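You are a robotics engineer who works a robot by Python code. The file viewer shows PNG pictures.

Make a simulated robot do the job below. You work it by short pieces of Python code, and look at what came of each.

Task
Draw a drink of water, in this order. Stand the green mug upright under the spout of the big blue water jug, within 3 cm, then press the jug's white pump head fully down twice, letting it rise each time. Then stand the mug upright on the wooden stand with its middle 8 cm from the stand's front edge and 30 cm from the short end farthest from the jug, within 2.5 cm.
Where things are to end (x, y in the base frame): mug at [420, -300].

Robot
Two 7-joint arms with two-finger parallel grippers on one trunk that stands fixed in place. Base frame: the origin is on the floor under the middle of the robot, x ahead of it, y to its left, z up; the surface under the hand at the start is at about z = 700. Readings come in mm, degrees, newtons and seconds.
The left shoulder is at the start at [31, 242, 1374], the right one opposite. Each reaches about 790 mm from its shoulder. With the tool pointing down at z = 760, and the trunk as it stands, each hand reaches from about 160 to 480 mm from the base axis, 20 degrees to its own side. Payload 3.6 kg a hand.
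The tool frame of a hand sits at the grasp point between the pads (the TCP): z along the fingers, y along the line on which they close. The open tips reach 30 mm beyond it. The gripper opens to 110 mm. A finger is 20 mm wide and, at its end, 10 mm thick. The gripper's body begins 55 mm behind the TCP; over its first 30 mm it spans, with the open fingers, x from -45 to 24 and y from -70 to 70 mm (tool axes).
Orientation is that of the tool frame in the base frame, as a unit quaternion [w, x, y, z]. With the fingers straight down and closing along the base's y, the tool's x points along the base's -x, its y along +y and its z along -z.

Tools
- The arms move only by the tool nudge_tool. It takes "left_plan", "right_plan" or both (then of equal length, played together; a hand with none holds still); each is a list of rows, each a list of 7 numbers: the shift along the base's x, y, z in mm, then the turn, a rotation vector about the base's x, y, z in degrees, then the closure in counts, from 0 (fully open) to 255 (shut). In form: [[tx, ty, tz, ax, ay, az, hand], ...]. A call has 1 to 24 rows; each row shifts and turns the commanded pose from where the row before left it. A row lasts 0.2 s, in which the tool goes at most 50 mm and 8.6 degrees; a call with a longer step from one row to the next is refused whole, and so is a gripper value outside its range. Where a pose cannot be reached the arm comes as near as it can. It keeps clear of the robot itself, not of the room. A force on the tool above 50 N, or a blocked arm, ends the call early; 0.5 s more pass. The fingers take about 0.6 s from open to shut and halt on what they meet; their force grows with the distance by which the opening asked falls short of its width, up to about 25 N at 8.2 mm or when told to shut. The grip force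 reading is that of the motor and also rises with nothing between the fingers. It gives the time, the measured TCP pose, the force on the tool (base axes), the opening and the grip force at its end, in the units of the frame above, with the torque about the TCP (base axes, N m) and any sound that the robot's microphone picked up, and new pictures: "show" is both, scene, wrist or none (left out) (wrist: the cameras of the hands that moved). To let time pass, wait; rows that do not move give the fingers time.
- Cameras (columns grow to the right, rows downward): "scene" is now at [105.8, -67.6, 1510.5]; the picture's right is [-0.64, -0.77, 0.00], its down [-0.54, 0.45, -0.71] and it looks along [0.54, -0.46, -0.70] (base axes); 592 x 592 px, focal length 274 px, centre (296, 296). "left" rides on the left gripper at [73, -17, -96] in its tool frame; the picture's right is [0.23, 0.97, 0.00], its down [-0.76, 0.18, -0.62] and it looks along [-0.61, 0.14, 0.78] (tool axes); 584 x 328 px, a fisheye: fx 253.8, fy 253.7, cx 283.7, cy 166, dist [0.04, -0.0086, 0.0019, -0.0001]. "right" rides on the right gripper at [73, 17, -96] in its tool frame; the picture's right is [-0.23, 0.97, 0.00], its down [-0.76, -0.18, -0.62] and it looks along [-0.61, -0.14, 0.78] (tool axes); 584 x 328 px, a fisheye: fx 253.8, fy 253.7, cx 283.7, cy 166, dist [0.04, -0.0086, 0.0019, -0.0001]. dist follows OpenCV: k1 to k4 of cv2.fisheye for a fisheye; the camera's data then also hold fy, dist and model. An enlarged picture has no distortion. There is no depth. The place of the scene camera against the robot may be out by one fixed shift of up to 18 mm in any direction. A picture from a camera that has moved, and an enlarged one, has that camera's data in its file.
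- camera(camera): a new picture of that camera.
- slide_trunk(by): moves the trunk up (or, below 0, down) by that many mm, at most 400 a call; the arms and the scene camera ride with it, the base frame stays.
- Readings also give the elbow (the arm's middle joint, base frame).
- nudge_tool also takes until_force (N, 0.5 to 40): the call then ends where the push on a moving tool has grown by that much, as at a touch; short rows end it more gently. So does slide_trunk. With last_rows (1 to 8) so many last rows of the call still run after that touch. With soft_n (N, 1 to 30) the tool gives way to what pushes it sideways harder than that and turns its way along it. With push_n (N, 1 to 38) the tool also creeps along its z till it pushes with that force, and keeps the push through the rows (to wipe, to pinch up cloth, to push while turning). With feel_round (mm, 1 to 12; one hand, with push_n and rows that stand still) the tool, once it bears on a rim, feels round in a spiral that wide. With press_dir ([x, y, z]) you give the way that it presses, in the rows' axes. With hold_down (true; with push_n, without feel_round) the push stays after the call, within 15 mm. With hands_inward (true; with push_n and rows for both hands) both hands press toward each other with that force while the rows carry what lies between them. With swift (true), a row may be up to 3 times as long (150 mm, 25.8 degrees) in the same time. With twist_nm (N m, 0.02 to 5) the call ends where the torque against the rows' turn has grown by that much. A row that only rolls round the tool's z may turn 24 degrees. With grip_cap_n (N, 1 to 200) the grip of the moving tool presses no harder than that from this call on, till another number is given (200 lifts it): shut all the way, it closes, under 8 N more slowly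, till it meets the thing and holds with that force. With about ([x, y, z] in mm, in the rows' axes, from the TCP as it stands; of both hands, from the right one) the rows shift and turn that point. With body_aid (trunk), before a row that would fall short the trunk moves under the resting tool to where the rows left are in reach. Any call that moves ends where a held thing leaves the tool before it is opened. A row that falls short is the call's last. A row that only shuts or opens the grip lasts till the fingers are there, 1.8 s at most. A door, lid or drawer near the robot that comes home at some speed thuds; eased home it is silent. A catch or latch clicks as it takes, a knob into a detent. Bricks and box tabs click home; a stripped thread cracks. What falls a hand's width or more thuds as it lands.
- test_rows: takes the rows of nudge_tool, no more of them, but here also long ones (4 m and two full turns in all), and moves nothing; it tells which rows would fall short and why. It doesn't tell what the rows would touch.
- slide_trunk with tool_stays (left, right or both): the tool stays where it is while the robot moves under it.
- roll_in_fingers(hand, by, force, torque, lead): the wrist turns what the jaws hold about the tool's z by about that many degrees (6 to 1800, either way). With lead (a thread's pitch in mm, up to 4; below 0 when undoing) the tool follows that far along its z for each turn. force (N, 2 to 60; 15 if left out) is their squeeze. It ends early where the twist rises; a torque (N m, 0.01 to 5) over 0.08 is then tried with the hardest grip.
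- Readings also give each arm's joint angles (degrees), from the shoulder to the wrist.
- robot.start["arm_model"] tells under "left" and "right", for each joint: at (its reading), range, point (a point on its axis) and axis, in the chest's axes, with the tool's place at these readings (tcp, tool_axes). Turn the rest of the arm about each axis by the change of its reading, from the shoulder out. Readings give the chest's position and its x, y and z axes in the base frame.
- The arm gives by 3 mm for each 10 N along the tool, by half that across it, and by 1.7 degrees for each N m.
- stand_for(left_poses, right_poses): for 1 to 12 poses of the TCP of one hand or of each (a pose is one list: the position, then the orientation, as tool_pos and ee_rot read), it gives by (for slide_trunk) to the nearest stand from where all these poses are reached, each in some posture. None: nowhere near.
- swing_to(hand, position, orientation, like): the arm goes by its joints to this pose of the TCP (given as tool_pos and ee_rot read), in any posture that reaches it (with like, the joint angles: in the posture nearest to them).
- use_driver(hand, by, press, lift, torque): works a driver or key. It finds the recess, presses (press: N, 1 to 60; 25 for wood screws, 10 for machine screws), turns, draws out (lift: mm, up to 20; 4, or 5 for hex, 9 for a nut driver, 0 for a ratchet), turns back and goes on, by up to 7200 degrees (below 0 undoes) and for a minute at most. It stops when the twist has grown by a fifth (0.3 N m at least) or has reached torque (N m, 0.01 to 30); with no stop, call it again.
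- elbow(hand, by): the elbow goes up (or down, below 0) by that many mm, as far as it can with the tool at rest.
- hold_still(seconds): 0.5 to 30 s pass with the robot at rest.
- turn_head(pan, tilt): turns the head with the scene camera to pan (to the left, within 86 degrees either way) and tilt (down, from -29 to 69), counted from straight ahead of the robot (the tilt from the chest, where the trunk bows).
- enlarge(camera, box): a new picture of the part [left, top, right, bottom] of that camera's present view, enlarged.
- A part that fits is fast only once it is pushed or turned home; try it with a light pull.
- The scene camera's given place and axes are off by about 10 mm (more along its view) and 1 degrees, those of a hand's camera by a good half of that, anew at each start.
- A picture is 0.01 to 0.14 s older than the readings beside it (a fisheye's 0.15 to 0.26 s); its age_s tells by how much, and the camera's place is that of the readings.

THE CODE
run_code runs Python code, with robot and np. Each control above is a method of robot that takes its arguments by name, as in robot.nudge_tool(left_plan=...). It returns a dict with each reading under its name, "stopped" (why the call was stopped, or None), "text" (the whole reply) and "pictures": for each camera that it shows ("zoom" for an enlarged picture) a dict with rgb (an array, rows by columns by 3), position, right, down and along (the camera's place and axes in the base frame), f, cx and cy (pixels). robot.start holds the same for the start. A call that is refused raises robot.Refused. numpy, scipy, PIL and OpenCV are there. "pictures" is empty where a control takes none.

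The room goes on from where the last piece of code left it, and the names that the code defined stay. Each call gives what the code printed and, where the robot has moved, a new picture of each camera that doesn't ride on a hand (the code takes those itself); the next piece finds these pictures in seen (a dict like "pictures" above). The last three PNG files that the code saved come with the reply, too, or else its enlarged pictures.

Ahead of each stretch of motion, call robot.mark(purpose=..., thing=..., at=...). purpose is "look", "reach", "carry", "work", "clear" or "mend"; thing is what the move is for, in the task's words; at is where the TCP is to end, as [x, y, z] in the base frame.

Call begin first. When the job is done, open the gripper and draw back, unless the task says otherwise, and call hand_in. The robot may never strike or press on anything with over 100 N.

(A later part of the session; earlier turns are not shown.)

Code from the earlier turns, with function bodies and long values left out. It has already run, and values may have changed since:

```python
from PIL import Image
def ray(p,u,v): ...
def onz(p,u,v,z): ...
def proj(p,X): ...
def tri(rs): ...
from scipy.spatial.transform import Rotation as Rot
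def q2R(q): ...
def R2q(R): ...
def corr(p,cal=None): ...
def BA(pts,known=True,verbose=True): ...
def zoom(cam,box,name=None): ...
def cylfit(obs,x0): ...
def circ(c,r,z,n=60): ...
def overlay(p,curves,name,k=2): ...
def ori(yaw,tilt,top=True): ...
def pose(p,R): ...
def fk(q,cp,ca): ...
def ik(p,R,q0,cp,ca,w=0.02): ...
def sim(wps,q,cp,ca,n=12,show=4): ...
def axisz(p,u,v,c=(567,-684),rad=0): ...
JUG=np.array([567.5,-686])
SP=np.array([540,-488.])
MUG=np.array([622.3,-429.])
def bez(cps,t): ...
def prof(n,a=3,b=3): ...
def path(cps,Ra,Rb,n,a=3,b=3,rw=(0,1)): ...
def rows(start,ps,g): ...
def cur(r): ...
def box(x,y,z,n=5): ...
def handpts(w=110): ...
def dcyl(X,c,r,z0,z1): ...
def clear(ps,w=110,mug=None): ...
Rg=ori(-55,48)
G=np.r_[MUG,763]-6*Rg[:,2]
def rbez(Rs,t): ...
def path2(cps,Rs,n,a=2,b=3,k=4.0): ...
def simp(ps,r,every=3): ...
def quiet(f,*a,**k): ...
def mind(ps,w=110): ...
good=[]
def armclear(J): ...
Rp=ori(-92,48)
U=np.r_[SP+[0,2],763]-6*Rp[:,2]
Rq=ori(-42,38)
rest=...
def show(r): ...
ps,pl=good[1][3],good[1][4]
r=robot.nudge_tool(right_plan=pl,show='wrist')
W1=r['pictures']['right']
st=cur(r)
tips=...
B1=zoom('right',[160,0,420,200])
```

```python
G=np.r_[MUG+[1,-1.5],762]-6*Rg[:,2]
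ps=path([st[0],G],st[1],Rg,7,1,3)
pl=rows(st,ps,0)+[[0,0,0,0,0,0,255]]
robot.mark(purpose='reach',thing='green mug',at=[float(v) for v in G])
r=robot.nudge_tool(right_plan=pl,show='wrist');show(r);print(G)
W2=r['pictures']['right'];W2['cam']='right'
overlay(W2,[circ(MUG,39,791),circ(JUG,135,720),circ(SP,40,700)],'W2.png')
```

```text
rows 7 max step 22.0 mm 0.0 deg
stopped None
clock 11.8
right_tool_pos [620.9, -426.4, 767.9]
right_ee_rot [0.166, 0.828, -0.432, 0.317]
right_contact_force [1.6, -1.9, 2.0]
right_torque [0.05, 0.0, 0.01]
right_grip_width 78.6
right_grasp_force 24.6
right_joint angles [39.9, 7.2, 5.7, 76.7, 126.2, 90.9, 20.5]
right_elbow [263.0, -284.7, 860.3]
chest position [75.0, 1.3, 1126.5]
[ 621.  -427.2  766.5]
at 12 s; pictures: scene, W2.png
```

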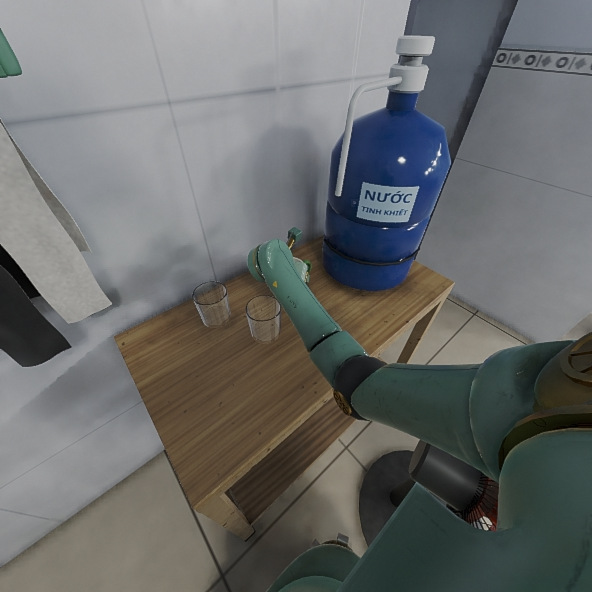

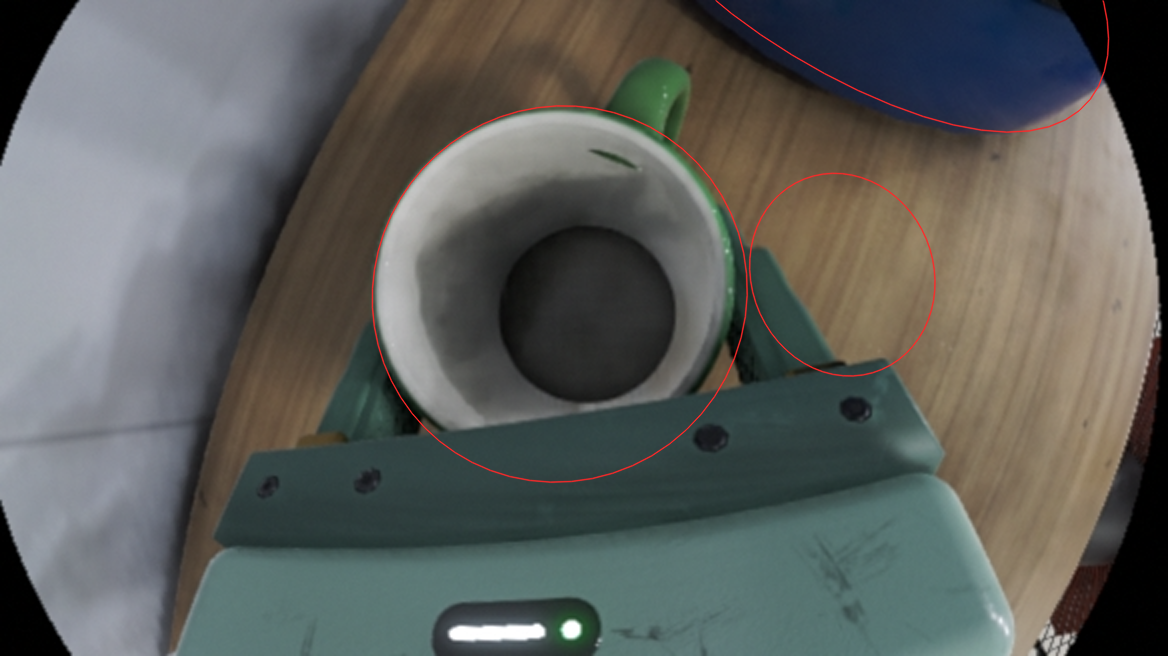

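```python
st=cur(r);ZG=st[0][2]
Rp=Rot.from_euler('z',-38,degrees=True).as_matrix()@st[1]
def fwd(R): v=R[:2,2]; return v/np.linalg.norm(v)
U=np.r_[SP+[0,2]-5*fwd(Rp),ZG]
ps=path([st[0],st[0]+[0,0,35],U+[3,25,35],U+[0,0,6]],st[1],Rp,12,2,3,rw=(0.08,0.88))
clear(ps,80)
for p_,R_ in ps:
    c=p_[:2]+5*fwd(R_);a=np.arctan2(*fwd(R_)[::-1])+np.radians(-36)
    print(p_,round(np.linalg.norm(c+76*np.array([np.cos(a),np.sin(a)])-JUG)-138),end='; ')
pl=rows(st,ps,255)
t=robot.test_rows(right_plan=pl)['text'];print(t)
if 'every row' in t:
    robot.mark(purpose='carry',thing='green mug',at=[float(v) for v in U])
    r=robot.nudge_tool(right_plan=pl,show='wrist');show(r);print(U)
    W3=r['pictures']['right'];W3['cam']='right'
    c=cur(r)[0][:2]+5*fwd(Rp)
    overlay(W3,[circ(c,39,797),circ(JUG,135,720),circ(SP,40,700)],'W3.png')
    line=[np.r_[SP,797],np.r_[SP,994]]
    C1=zoom('scene',[230,160,400,330]);overlay(C1,[line,circ(c,39,797)],'C1.png',1)
    C2=zoom('left',[40,20,200,130]);overlay(C2,[line,circ(c,39,797)],'C2.png',1)
```

```text
{'jug': 38, 'pump': 242, 'spout': 47, 'g1': 59, 'g2': 22, 'table': 43}
[ 620.5 -426.5  772. ] 49; [ 617.4 -427.8  779.6] 47; [ 608.7 -431.4  787.7] 40; [ 598.1 -436.2  792.3] 34; [ 587.1 -441.5  794.5] 29; [ 576.1 -447.4  794.9] 27; [ 565.4 -453.8  793.7] 26; [ 555.5 -460.8  790.7] 27; [ 547.1 -468.5  785.8] 28; [ 542.5 -474.7  780.5] 27; [ 540.7 -478.9  776.2] 24; [ 540.3 -481.   773.9] 22; rows 12 max step 12.5 mm 5.0 deg
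every row is in reach
stopped None
clock 14.7
right_tool_pos [539.0, -481.9, 773.9]
right_ee_rot [-0.256, -0.644, 0.678, -0.244]
right_contact_force [-0.3, 0.4, -3.3]
right_torque [0.02, -0.02, 0.0]
right_grip_width 78.6
right_grasp_force 24.8
right_joint angles [40.9, 7.9, 11.2, 76.5, 101.2, 117.4, 32.3]
right_elbow [265.8, -290.4, 865.5]
chest position [76.9, 0.1, 1124.9]
[ 540.3 -481.   767.9]
at 15 s; pictures: scene, W3.png, C1.png, C2.png
```

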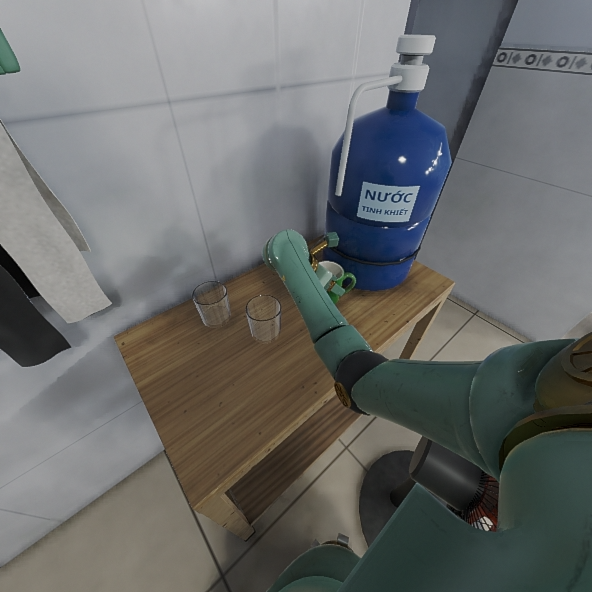

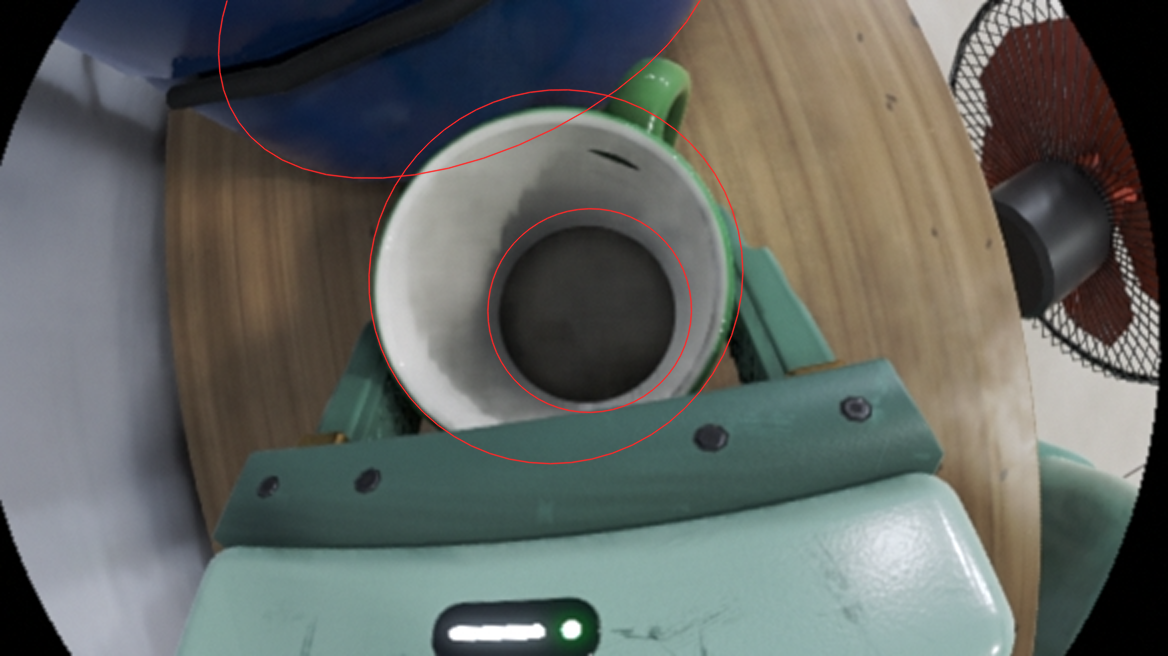

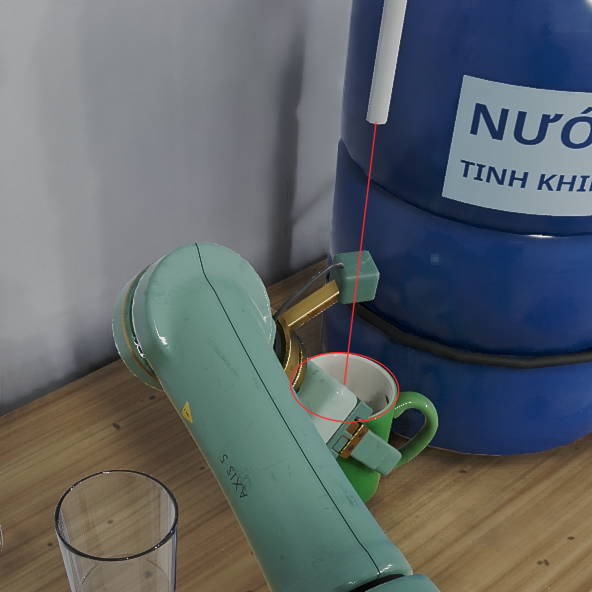

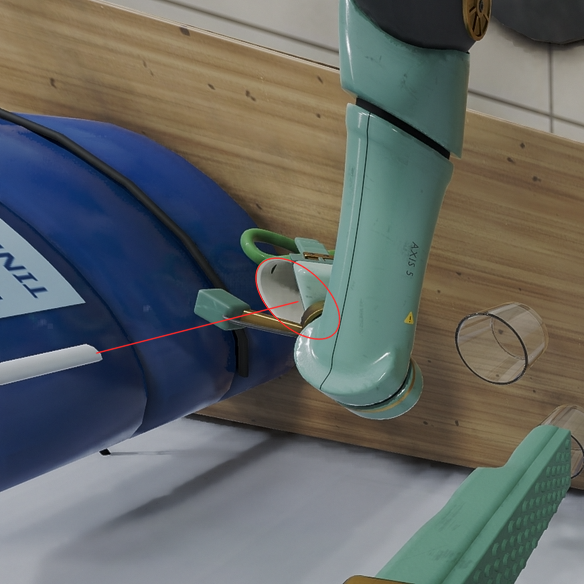

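```python
robot.mark(purpose='carry',thing='green mug',at=[540.,-482.,ZG])
r=robot.nudge_tool(right_plan=[[0.5,-0.3,-3,0,0,0,255],[0.5,-0.3,-2,0,0,0,255]]+[[0,0,-1.2,0,0,0,255]]*4,until_force=4);show(r)
```

```text
stopped stopped in row 5 (right hand): the force on the tool changed by as much as was asked; the commanded pose now lies on the row's line, as far along as the tool got
clock 16.3
right_tool_pos [540.2, -481.6, 766.9]
right_ee_rot [-0.258, -0.644, 0.678, -0.246]
right_contact_force [1.0, -0.2, -0.7]
right_torque [-0.04, -0.01, 0.03]
right_grip_width 78.6
right_grasp_force 24.7
right_joint angles [40.5, 8.7, 9.8, 75.2, 102.6, 116.7, 34.4]
right_elbow [266.4, -296.3, 865.9]
chest position [76.6, 0.2, 1125.2]
at 16 s; pictures: scene
```

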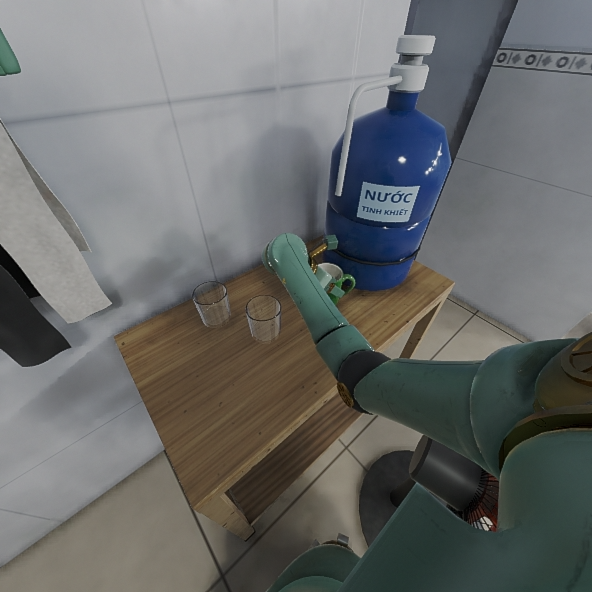

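```python
st=cur(r);UP=(st[0].copy(),st[1].copy())
HEAD=np.array([568,-686,1226.])
Rq=ori(-43,42);tipoff=Rq@np.array([-10,0,30.]);TOUCH=HEAD-tipoff;HOV=TOUCH+[0,0,25]
print(TOUCH)
OUT=st[0]-75*st[1][:,2]
for c2,c3,Rm in (([490,-380,1200],[470,-560,1330],ori(-60,30)),([470,-380,1150],[450,-560,1330],ori(-50,30)),([500,-390,1250],[490,-540,1320],ori(-55,25))):
    pa=path([st[0],OUT],st[1],st[1],4,3,0)
    pb=path2([OUT,OUT-130*st[1][:,2],c2,c3,HOV],[st[1],Rm,Rq],19,0,3)
    clear(pa,110,mug=SP);clear(pb[:6],110,mug=SP);clear(pb[6:],0)
    g=[0]*4+[0,0,0]+list(np.linspace(30,255,8).astype(int))+[255]*8
    pl=[[0,0,0,0,0,0,0]]+rows(st,pa+pb,g)
    print(robot.test_rows(right_plan=pl)['text'])
    simp(pa+pb,r,3)
```

```text
[ 556.6 -675.4 1253.5]
{'jug': 43, 'pump': 246, 'spout': 47, 'g1': 110, 'g2': 46, 'table': 43, 'mug': 15}
{'jug': 110, 'pump': 236, 'spout': 52, 'g1': 114, 'g2': 71, 'table': 122, 'mug': 48}
{'jug': 87, 'pump': 24, 'spout': 9, 'g1': 295, 'g2': 264, 'table': 339}
rows 23 max step 37.7 mm 4.6 deg
every row is in reach
[ 540.4 -476.6  772.5] [ 40.5   8.3   9.6  76.2 101.5 118.1  33.3] 0.0 [ 267.7 -291.2  864.4] [ 546.7 -350.2  914.2]
[ 542.7 -431.7  822.9] [ 42.9   2.1   9.4  84.4  86.6 130.4  20.2] 0.0 [ 280.1 -257.3  868.6] [ 548.9 -305.3  964.6]
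[ 536.2 -393.5  919.8] [ 44.5  -6.9   8.9 101.7  73.5 131.4  -1.8] 0.0 [ 286.6 -208.1  875.3] [ 513.5 -255.7 1048.7]
[ 521.7 -398.1 1029.3] [ 54.8 -12.8  13.2 112.7  67.6 129.  -25.6] 0.0 [ 324.1 -178.4  916.5] [ 475.7 -258.5 1149.8]
[ 507.7 -433.5 1135. ] [ 72.6 -13.1  21.1 114.5  66.6 127.7 -48.4] 0.0 [ 375.6 -180.6  994.6] [ 442.  -297.9 1250.8]
[ 501.3 -498.5 1226.8] [ 92.   -5.5  29.9 105.   70.2 128.1 -65.3] 0.0 [ 407.2 -225.9 1091.9] [ 418.5 -371.8 1341.6]
[ 515.8 -592.9 1283.8] [106.6   9.9  34.8  82.   82.4 125.2 -68.2] 0.0 [ 397.3 -311.2 1169.4] [ 419.1 -480.8 1403. ]
[ 551.3 -668.1 1281.4] [115.5  22.4  37.1  54.2  96.7 111.1 -57. ] 0.0 [ 364.2 -376.3 1209.8] [ 448.5 -570.1 1407.6]
[ 556.6 -675.4 1278.5] [116.7  23.8  37.3  50.2  98.2 108.8 -55. ] 0.0 [ 359.1 -383.2 1214.2] [ 453.3 -579.  1405.6]
{'jug': 43, 'pump': 246, 'spout': 47, 'g1': 110, 'g2': 46, 'table': 43, 'mug': 15}
{'jug': 111, 'pump': 238, 'spout': 52, 'g1': 113, 'g2': 69, 'table': 120, 'mug': 46}
{'jug': 81, 'pump': 24, 'spout': 18, 'g1': 291, 'g2': 255, 'table': 328}
rows 23 max step 38.4 mm 5.5 deg
every row is in reach
[ 540.4 -476.6  772.5] [ 40.5   8.3   9.6  76.2 101.5 118.1  33.3] 0.0 [ 267.7 -291.2  864.4] [ 546.7 -350.2  914.2]
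[ 542.7 -431.7  822.9] [ 42.9   2.1   9.4  84.4  86.6 130.4  20.2] 0.0 [ 280.1 -257.3  868.6] [ 548.9 -305.3  964.6]
[ 533.2 -393.4  913.7] [ 42.1  -5.6   7.8 104.2  77.3 130.6  -2.2] 0.0 [ 276.5 -214.7  867. ] [ 502.7 -257.2 1042.5]
[ 512.7 -399.1 1019.5] [ 51.  -11.5  12.6 118.   73.  129.4 -29.2] 0.0 [ 310.9 -185.3  900.7] [ 454.2 -264.1 1139.6]
[ 494.4 -437.1 1123.3] [ 70.1 -12.8  22.6 120.9  71.1 129.7 -56.3] 0.0 [ 370.  -183.3  981.8] [ 415.3 -308.6 1238.8]
[ 487.5 -502.8 1215.8] [ 91.3  -5.3  32.4 110.3  72.1 131.2 -74.6] 0.0 [ 406.8 -228.  1087.2] [ 393.8 -384.1 1330.7]
[ 506.8 -595.3 1279. ] [106.1  10.6  35.7  84.7  82.7 128.4 -74.2] 0.0 [ 396.7 -315.5 1166.3] [ 404.4 -488.6 1398.3]
[ 550.4 -668.4 1281.3] [115.2  22.8  36.4  54.4  97.5 111.9 -57.5] 0.0 [ 363.7 -378.2 1208.3] [ 447.  -571.1 1407.5]
[ 556.6 -675.4 1278.5] [116.4  24.1  36.5  50.2  98.8 109.2 -54.9] 0.0 [ 358.8 -384.6 1213. ] [ 453.3 -579.  1405.6]
{'jug': 43, 'pump': 246, 'spout': 47, 'g1': 110, 'g2': 46, 'table': 43, 'mug': 15}
{'jug': 110, 'pump': 234, 'spout': 52, 'g1': 113, 'g2': 70, 'table': 122, 'mug': 47}
{'jug': 94, 'pump': 24, 'spout': 9, 'g1': 292, 'g2': 265, 'table': 341}
rows 23 max step 38.0 mm 5.2 deg
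every row is in reach
[ 540.4 -476.6  772.5] [ 40.5   8.3   9.6  76.2 101.5 118.1  33.3] 0.0 [ 267.7 -291.2  864.4] [ 546.7 -350.2  914.2]
[ 542.7 -431.7  822.9] [ 42.9   2.1   9.4  84.4  86.6 130.4  20.2] 0.0 [ 280.1 -257.3  868.6] [ 548.9 -305.3  964.6]
[ 538.5 -395.2  919.4] [ 43.8  -5.7   7.7 101.8  75.2 130.6  -0.5] 0.0 [ 284.  -214.3  872.5] [ 512.5 -255.4 1045.4]
[ 528.  -396.9 1029.9] [ 53.7 -11.1  11.1 112.5  69.9 128.5 -23.6] 0.0 [ 321.3 -186.9  911. ] [ 476.9 -255.  1145.5]
[ 517.3 -426.8 1138.5] [ 71.1 -12.   18.3 114.3  69.2 127.6 -46.3] 0.0 [ 373.3 -185.6  987.3] [ 445.3 -289.1 1247.9]
[ 512.  -488.6 1233.3] [ 90.8  -5.2  27.3 105.   72.9 128.4 -63.8] 0.0 [ 406.6 -226.5 1085.9] [ 422.4 -360.9 1341.8]
[ 524.7 -586.8 1285.7] [105.4  10.1  33.2  82.3  85.1 125.4 -67.4] 0.0 [ 398.  -311.7 1163.6] [ 423.4 -475.1 1401.3]
[ 552.6 -667.  1280.9] [114.8  22.8  35.8  54.5  98.1 111.9 -56.9] 0.0 [ 364.4 -377.9 1206.5] [ 449.2 -569.1 1406.7]
[ 556.6 -675.4 1278.5] [116.2  24.3  35.9  50.2  99.3 109.5 -54.9] 0.0 [ 358.6 -385.5 1212.2] [ 453.3 -579.  1405.6]
at 16 s; pictures: scene
```

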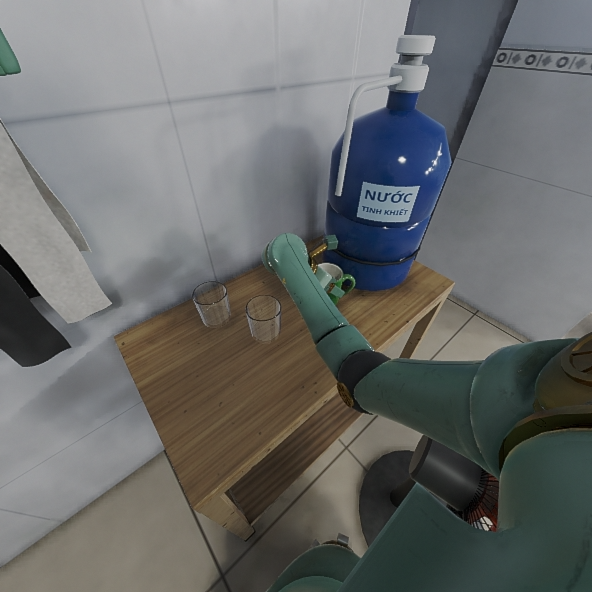

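```python
for c2,c3,Rm in (([450,-350,1200],[440,-510,1360],ori(-50,30)),([430,-380,1160],[410,-550,1340],ori(-50,30)),([440,-360,1170],[420,-530,1350],ori(-50,30))):
    pa=path([st[0],OUT],st[1],st[1],4,3,0)
    pb=path2([OUT,OUT-130*st[1][:,2],c2,c3,HOV],[st[1],Rm,Rq],19,0,3)
    clear(pb[:12],110,mug=SP);clear(pb[6:],0)
    g=[0]*4+[0,0]+list(np.linspace(30,255,7).astype(int))+[255]*10
    pl=[[0,0,0,0,0,0,0]]+rows(st,pa+pb,g)
    print(robot.test_rows(right_plan=pl)['text'])
simp(pa+pb,r,3)
```

```text
{'jug': 112, 'pump': 148, 'spout': 48, 'g1': 114, 'g2': 71, 'table': 122, 'mug': 48}
{'jug': 119, 'pump': 24, 'spout': 43, 'g1': 308, 'g2': 268, 'table': 347}
rows 23 max step 41.3 mm 5.7 deg
every row is in reach
{'jug': 94, 'pump': 143, 'spout': 22, 'g1': 114, 'g2': 70, 'table': 121, 'mug': 47}
{'jug': 96, 'pump': 24, 'spout': 44, 'g1': 304, 'g2': 263, 'table': 335}
rows 23 max step 40.0 mm 5.7 deg
every row is in reach
{'jug': 104, 'pump': 146, 'spout': 33, 'g1': 114, 'g2': 70, 'table': 122, 'mug': 48}
{'jug': 107, 'pump': 24, 'spout': 43, 'g1': 305, 'g2': 264, 'table': 340}
rows 23 max step 40.6 mm 5.7 deg
every row is in reach
[ 540.4 -476.6  772.5] [ 40.5   8.3   9.6  76.2 101.5 118.1  33.3] 0.0 [ 267.7 -291.2  864.4] [ 546.7 -350.2  914.2]
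[ 542.7 -431.7  822.9] [ 42.9   2.1   9.4  84.4  86.6 130.4  20.2] 0.0 [ 280.1 -257.3  868.6] [ 548.9 -305.3  964.6]
[ 528.3 -389.9  918.7] [ 42.   -6.9   8.1 105.9  75.9 130.6  -3.9] 0.0 [ 275.4 -208.1  866.9] [ 497.2 -253.6 1047.3]
[ 499.9 -390.2 1029.8] [ 51.8 -15.   12.9 121.   69.7 128.7 -32.5] 0.0 [ 311.2 -167.   906.5] [ 441.  -255.2 1149.8]
[ 475.  -424.2 1140.1] [ 73.8 -17.8  23.6 124.3  66.1 128.2 -61.2] 0.0 [ 373.  -157.2 1002.5] [ 395.1 -296.1 1255.5]
[ 467.3 -492.8 1237.4] [ 97.3  -9.4  34.5 111.9  66.5 129.5 -79.5] 0.0 [ 407.  -206.7 1119.6] [ 372.4 -375.2 1352.5]
[ 498.3 -594.1 1291.2] [110.    8.7  38.3  84.1  79.3 126.7 -76.2] 0.0 [ 395.1 -306.4 1186.5] [ 395.5 -488.8 1411.3]
[ 550.  -668.2 1281.8] [116.4  21.5  39.3  54.4  95.  110.2 -57.8] 0.0 [ 364.6 -373.  1213.6] [ 446.6 -571.  1408.1]
[ 556.6 -675.4 1278.5] [117.4  23.   39.4  50.2  96.5 107.6 -55.2] 0.0 [ 359.7 -380.  1217.2] [ 453.3 -579.  1405.6]
at 16 s; pictures: scene
```

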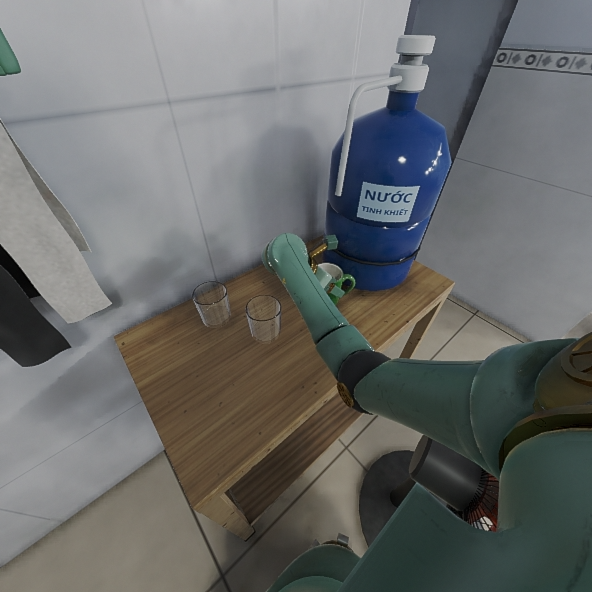

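```python
c2,c3,Rm=[450,-350,1200],[440,-510,1360],ori(-50,30)
pa=path([st[0],OUT],st[1],st[1],4,2,1)
robot.mark(purpose='clear',thing='green mug',at=[float(v) for v in OUT])
r=robot.nudge_tool(right_plan=[[0,0,0,0,0,0,0]]+rows(st,pa,0),show='wrist');show(r)
W4=r['pictures']['right'];W4['cam']='right'
if r['stopped'] is None and r['right_grip_width']>105:
    s2=cur(r)
    pb=path2([s2[0],OUT-130*st[1][:,2],c2,c3,HOV],[s2[1],Rm,Rq],21,1,3)
    g=[0,0]+list(np.linspace(30,255,7).astype(int))+[255]*12
    pl=rows(s2,pb,g)
    robot.mark(purpose='reach',thing="jug's white pump head",at=[float(v) for v in HOV])
    r=robot.nudge_tool(right_plan=pl,show='wrist');show(r)
    W5=r['pictures']['right'];W5['cam']='right'
    tip=cur(r)[0]+cur(r)[1]@np.array([-10,0,30.]);print('tip',tip)
    overlay(W5,[circ(HEAD,30,1226),[tip],[np.r_[tip[:2],1226]]],'W5.png')
    D1=zoom('scene',[350,0,470,120]);overlay(D1,[[tip],[np.r_[tip[:2],1226]]],'D1.png',1)
overlay(W4,[circ(SP,39,791),[np.r_[SP,791]]],'W4.png')
```

```text
rows 4 max step 30.0 mm 0.0 deg
stopped None
clock 17.9
right_tool_pos [544.7, -430.5, 823.2]
right_ee_rot [-0.257, -0.644, 0.677, -0.246]
right_contact_force [-0.1, -0.9, 0.1]
right_torque [-0.01, -0.01, 0.0]
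right_grip_width 109.7
right_grasp_force 0.0
right_joint angles [43.1, 2.5, 8.8, 84.2, 86.8, 131.0, 20.2]
right_elbow [278.7, -258.6, 870.7]
chest position [76.6, 0.4, 1125.2]
rows 21 max step 38.0 mm 5.0 deg
stopped None
clock 22.4
right_tool_pos [554.4, -676.5, 1279.8]
right_ee_rot [0.152, 0.85, -0.337, 0.376]
right_contact_force [0.2, -0.4, 0.1]
right_torque [0.0, -0.01, 0.01]
right_grip_width 0.0
right_grasp_force 19.3
right_joint angles [116.6, 24.8, 35.1, 49.8, 99.3, 110.0, -54.8]
right_elbow [355.6, -386.3, 1211.1]
chest position [76.9, 0.1, 1124.5]
tip [ 565.6 -687.3 1252.3]
at 22 s; pictures: scene, W5.png, D1.png, W4.png
```

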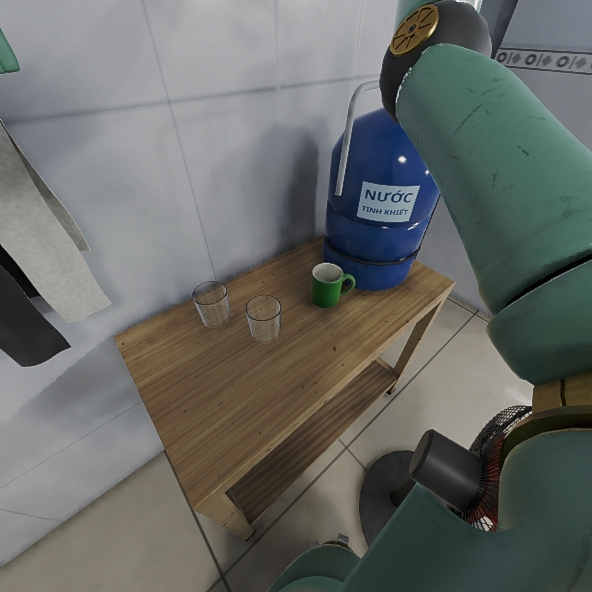

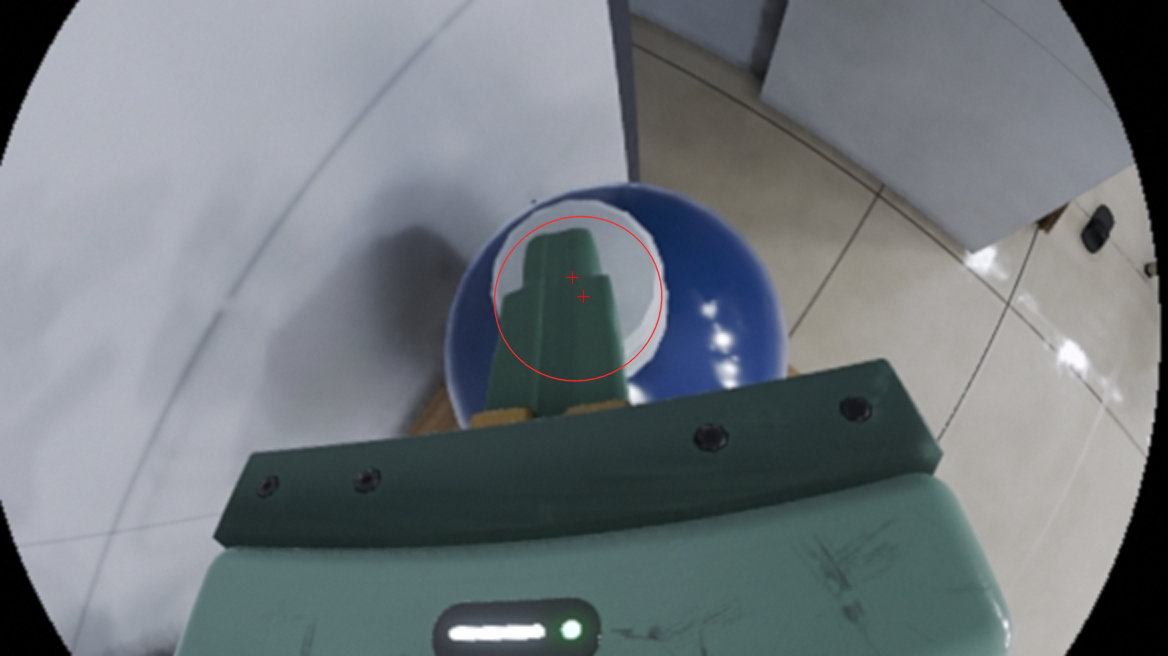

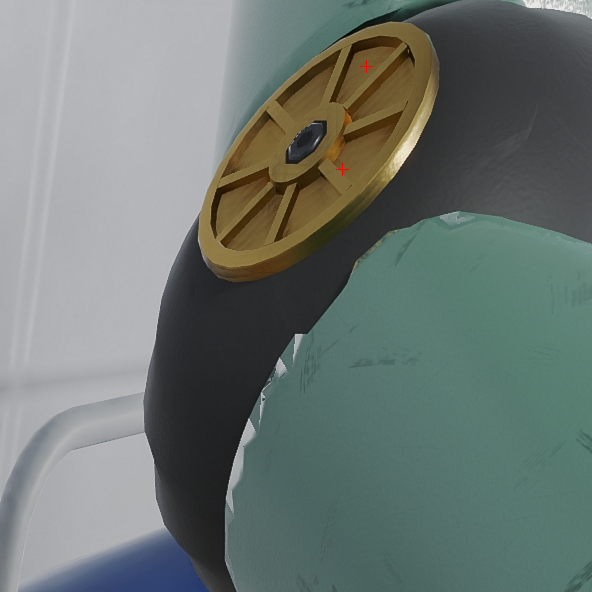

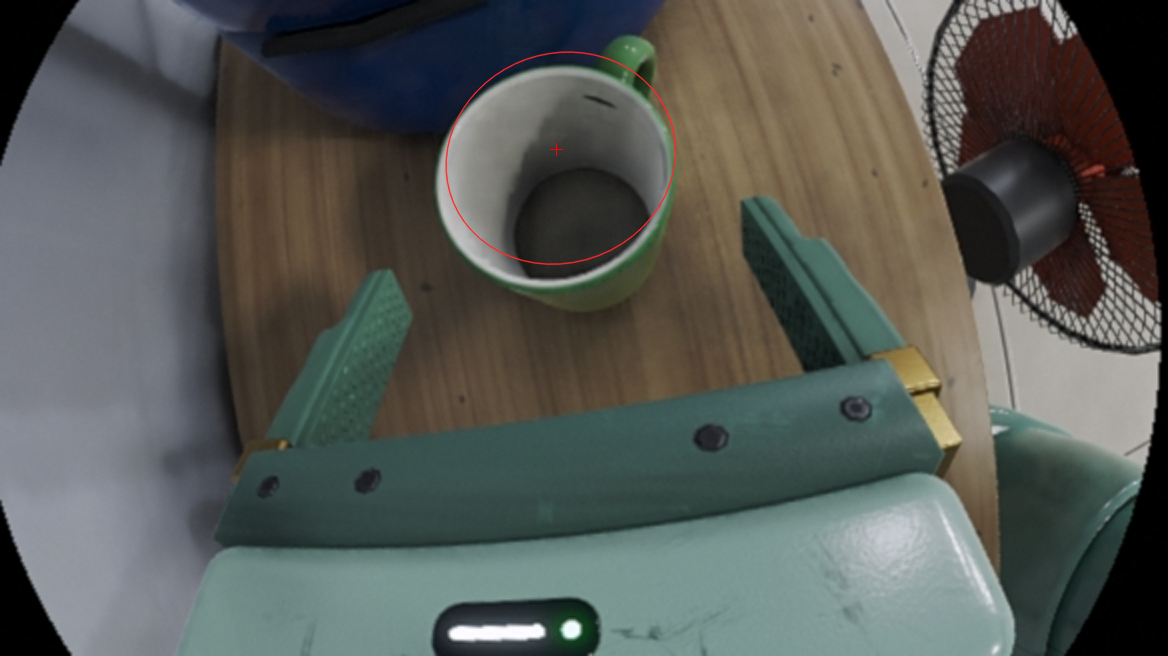

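```python
E0=zoom('scene',[290,180,400,320])
robot.mark(purpose='work',thing="jug's white pump head",at=[558.,-678.,1238.])
pl=[[2,-1,-11,0,0,0,255],[2,-1,-11,0,0,0,255]]+[[0,0,-4,0,0,0,255]]*4+[[0,0,-2,0,0,0,255]]*10
r=robot.nudge_tool(right_plan=pl,until_force=25,show='wrist');print(r['text'])
Image.fromarray(r['pictures']['right']['rgb']).save('W6.png')
E1=zoom('scene',[290,180,400,320],'E1.png')
```

```text
clock: 25.6
left_tool_pos: [410.6, -20.1, 1255.7]
left_ee_rot: [0.0, 0.0, 1.0, -0.004]
left_contact_force: [0.6, 0.3, 0.5]
left_torque: [0.01, 0.04, -0.04]
left_grip_width: 110.2
left_grasp_force: 0.1
left_joint angles: [152.2, 3.6, -96.5, 70.6, -87.9, 129.4, -156.5]
left_elbow: [297.9, 235.2, 1360.1]
right_tool_pos: [559.1, -678.5, 1245.8]
right_ee_rot: [0.156, 0.845, -0.334, 0.387]
right_contact_force: [1.7, -0.9, 10.3]
right_torque: [-0.11, -0.14, -0.03]
right_grip_width: 0.0
right_grasp_force: 19.4
right_joint angles: [109.2, 22.8, 38.7, 58.5, 102.3, 108.3, -56.8]
right_elbow: [369.8, -378.1, 1181.1]
right joints allow a turn about the tool's z of: [230.0, -120.0]
trunk travel left (down, up): [-238.0, 525.0]
chest position: [74.8, 1.4, 1124.5]
chest axes: [[0.9779, -0.0002, -0.2091], [0.0001, 1.0, -0.0008], [0.2091, 0.0007, 0.9779]]
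head pan, tilt: [-40.0, 44.8]
stopped in row 11 (right hand): the force on the tool changed by as much as was asked; the commanded pose now lies on the row's line, as far along as the tool got
at 26 s; pictures: scene, W6.png, E1.png
```

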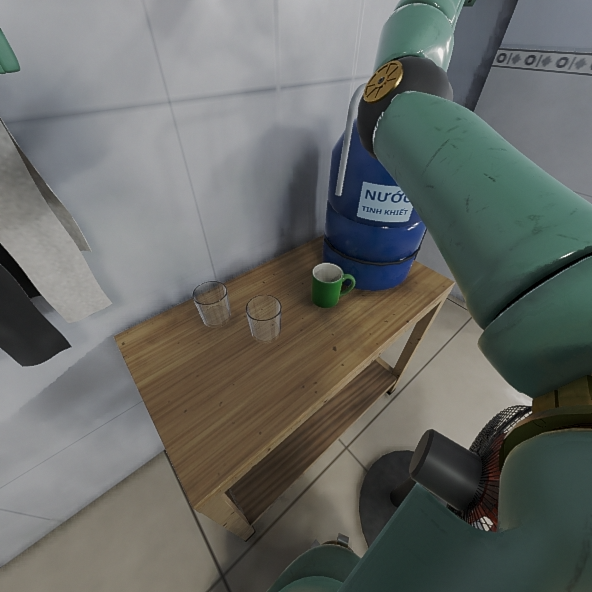

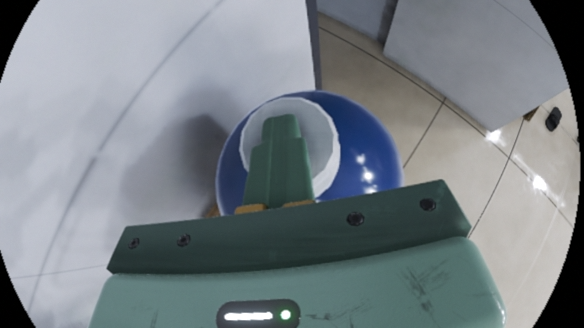

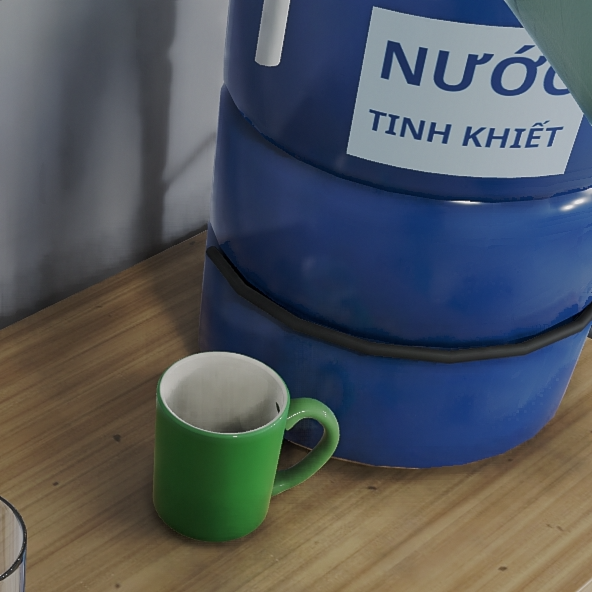

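```python
log=[]
def down(d,n):
    global r
    r=robot.nudge_tool(right_plan=[[0,0,-d/n,0,0,0,255]]*n)
    tip=cur(r)[0]+cur(r)[1]@np.array([-10,0,30.])
    log.append((tip[2],r['right_contact_force'][2]))
    print(r['stopped'],r['right_tool_pos'],'tip',tip,r['right_contact_force'],[l for l in r['text'].split('\n') if 'sound' in l or 'heard' in l])
down(7,2)
for i in range(4):
    if r['stopped'] or r['right_contact_force'][2]>27: break
    down(3,1)
E2=zoom('scene',[290,180,400,320],'E2.png')
```

```text
None [558.5, -678.1, 1242.1] tip [ 570.3 -689.  1214.9] [7.1, -5.9, 21.1] []
None [558.3, -677.7, 1241.8] tip [ 570.3 -689.  1214.8] [7.1, -7.3, 28.4] []
at 27 s; pictures: scene, E2.png
```

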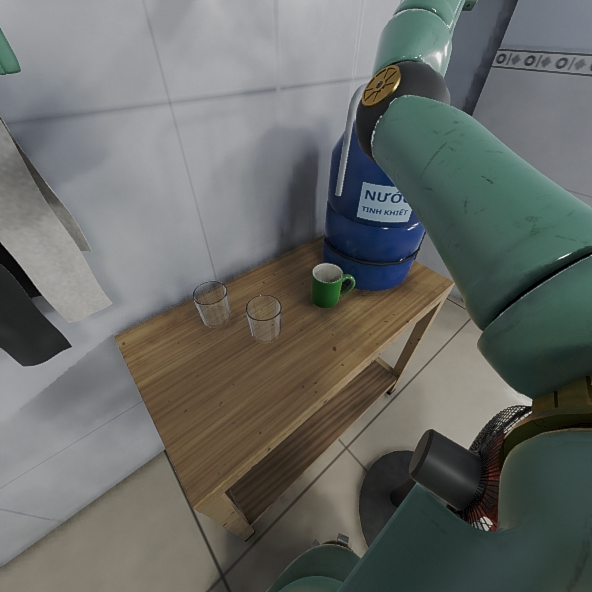

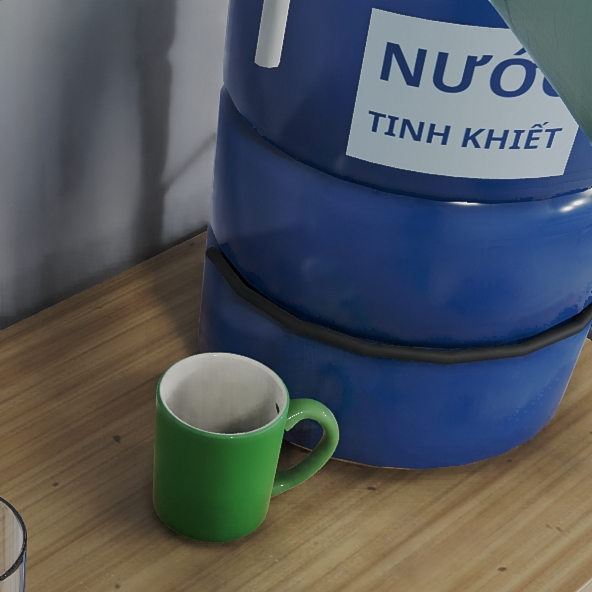

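```python
F0=zoom('right',[210,70,370,230],'F0.png')
robot.mark(purpose='work',thing="jug's white pump head",at=[558.,-678.,1264.])
r=robot.nudge_tool(right_plan=[[0,0,d,0,0,0,255] for d in (7,10,9,5)]+[[0,0,0,0,0,0,255]]*2);show(r)
F1=zoom('right',[210,70,370,230],'F1.png')
print(F0['position'],F1['position'],F0['f'])
F2=zoom('left',[90,50,170,110],'F2.png')
```

```text
stopped None
clock 28.1
right_tool_pos [560.3, -679.3, 1261.7]
right_ee_rot [0.15, 0.849, -0.337, 0.379]
right_contact_force [0.2, -0.3, -0.4]
right_mean force [0.89, 0.05, 0.31]
right_torque [0.05, -0.02, 0.02]
right_grip_width 0.0
right_grasp_force 19.7
right_joint angles [113.8, 24.1, 37.1, 52.2, 100.5, 108.6, -54.9]
right_elbow [361.6, -384.5, 1195.7]
chest position [76.6, -0.7, 1124.4]
[ 526.4 -671.4 1360. ] [ 532.2 -677.2 1378.8] 859.1
at 28 s; pictures: scene, F0.png, F1.png, F2.png
```

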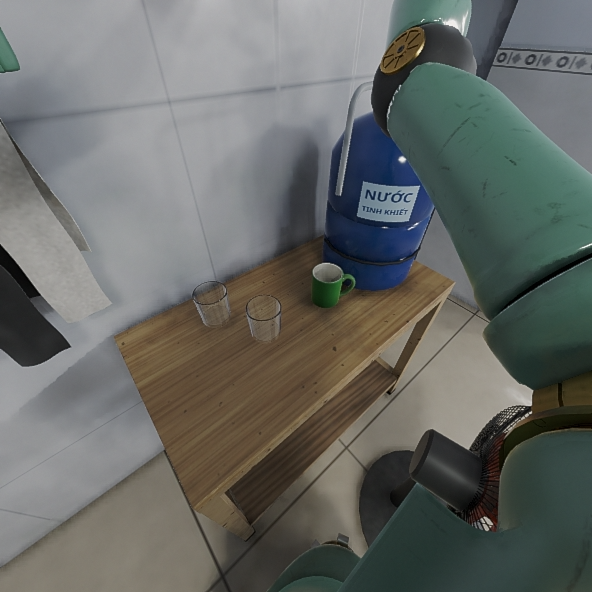

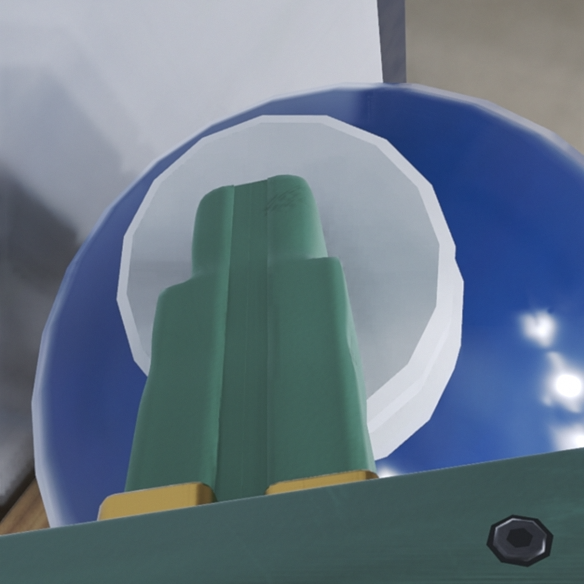

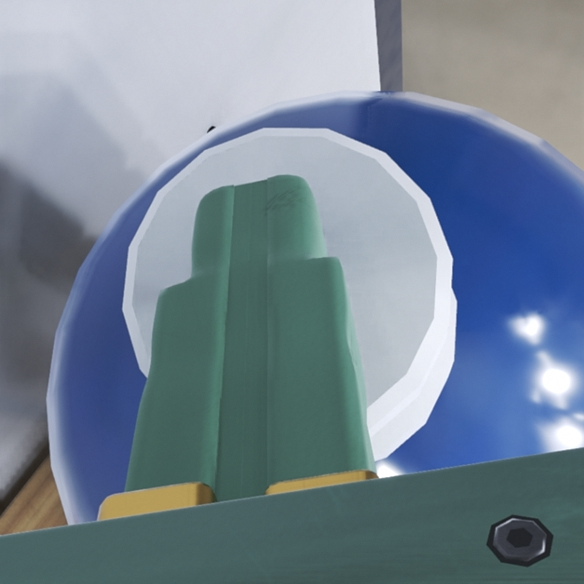

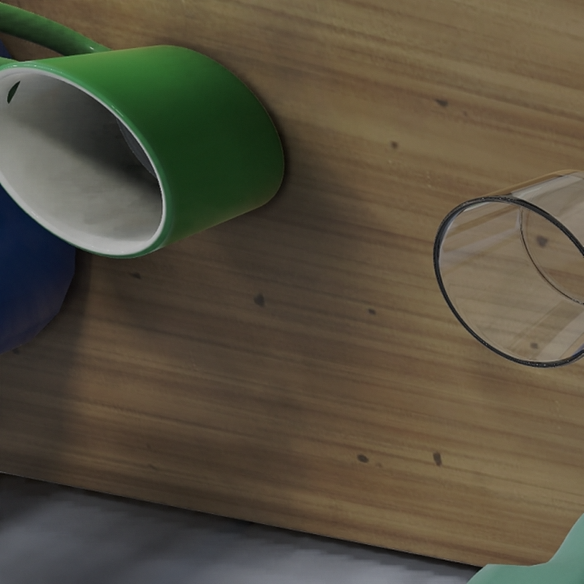

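```python
robot.mark(purpose='work',thing="jug's white pump head",at=[558.,-678.,1242.])
r=robot.nudge_tool(right_plan=[[0,0,-d,0,0,0,255] for d in (5,6,6,5,4,3,2)]+[[0,0,0,0,0,0,255]]);show(r)
tip=cur(r)[0]+cur(r)[1]@np.array([-10,0,30.]);print('tip',tip)
zoom('scene',[290,180,400,320],'E3.png')
if r['stopped'] is None and tip[2]<1215.6 and r['right_contact_force'][2]>20:
    robot.mark(purpose='work',thing="jug's white pump head",at=[560.,-679.,1275.])
    r=robot.nudge_tool(right_plan=[[0,0,d,0,0,0,255] for d in (7,10,11,10,6)]);show(r)
    F3=zoom('right',[210,70,370,230],'F3.png');print(F3['position'])
    F4=zoom('left',[70,45,130,100],'F4.png')
```

```text
stopped None
clock 29.8
right_tool_pos [557.4, -677.9, 1243.3]
right_ee_rot [0.157, 0.842, -0.333, 0.394]
right_contact_force [11.4, -9.3, 29.5]
right_torque [-0.57, -0.66, 0.03]
right_grip_width 0.0
right_grasp_force 19.3
right_joint angles [108.2, 22.2, 39.7, 60.3, 103.1, 107.6, -57.3]
right_elbow [369.6, -377.3, 1173.4]
chest position [75.1, 1.2, 1125.0]
tip [ 569.5 -689.3 1216.4]
at 30 s; pictures: scene, E3.png
```

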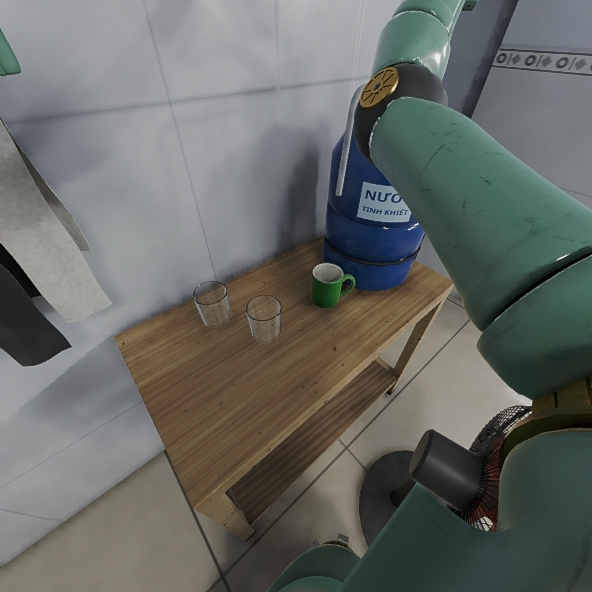

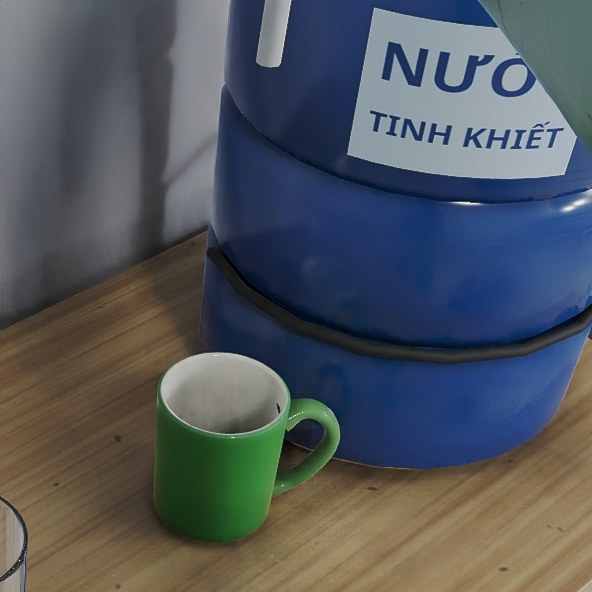

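```python
F3=zoom('right',[210,70,370,230],'F3.png');print(F3['position'])
F4=zoom('left',[90,50,170,110],'F4.png')
Image.fromarray(np.dstack([F0['rgb'][...,0],F3['rgb'][...,0],F3['rgb'][...,0]])).resize((1168,1168)).save('cmp.png')
```

```text
[ 526.8 -670.9 1358.9]
at 30 s; pictures: F3.png, F4.png, cmp.png
```

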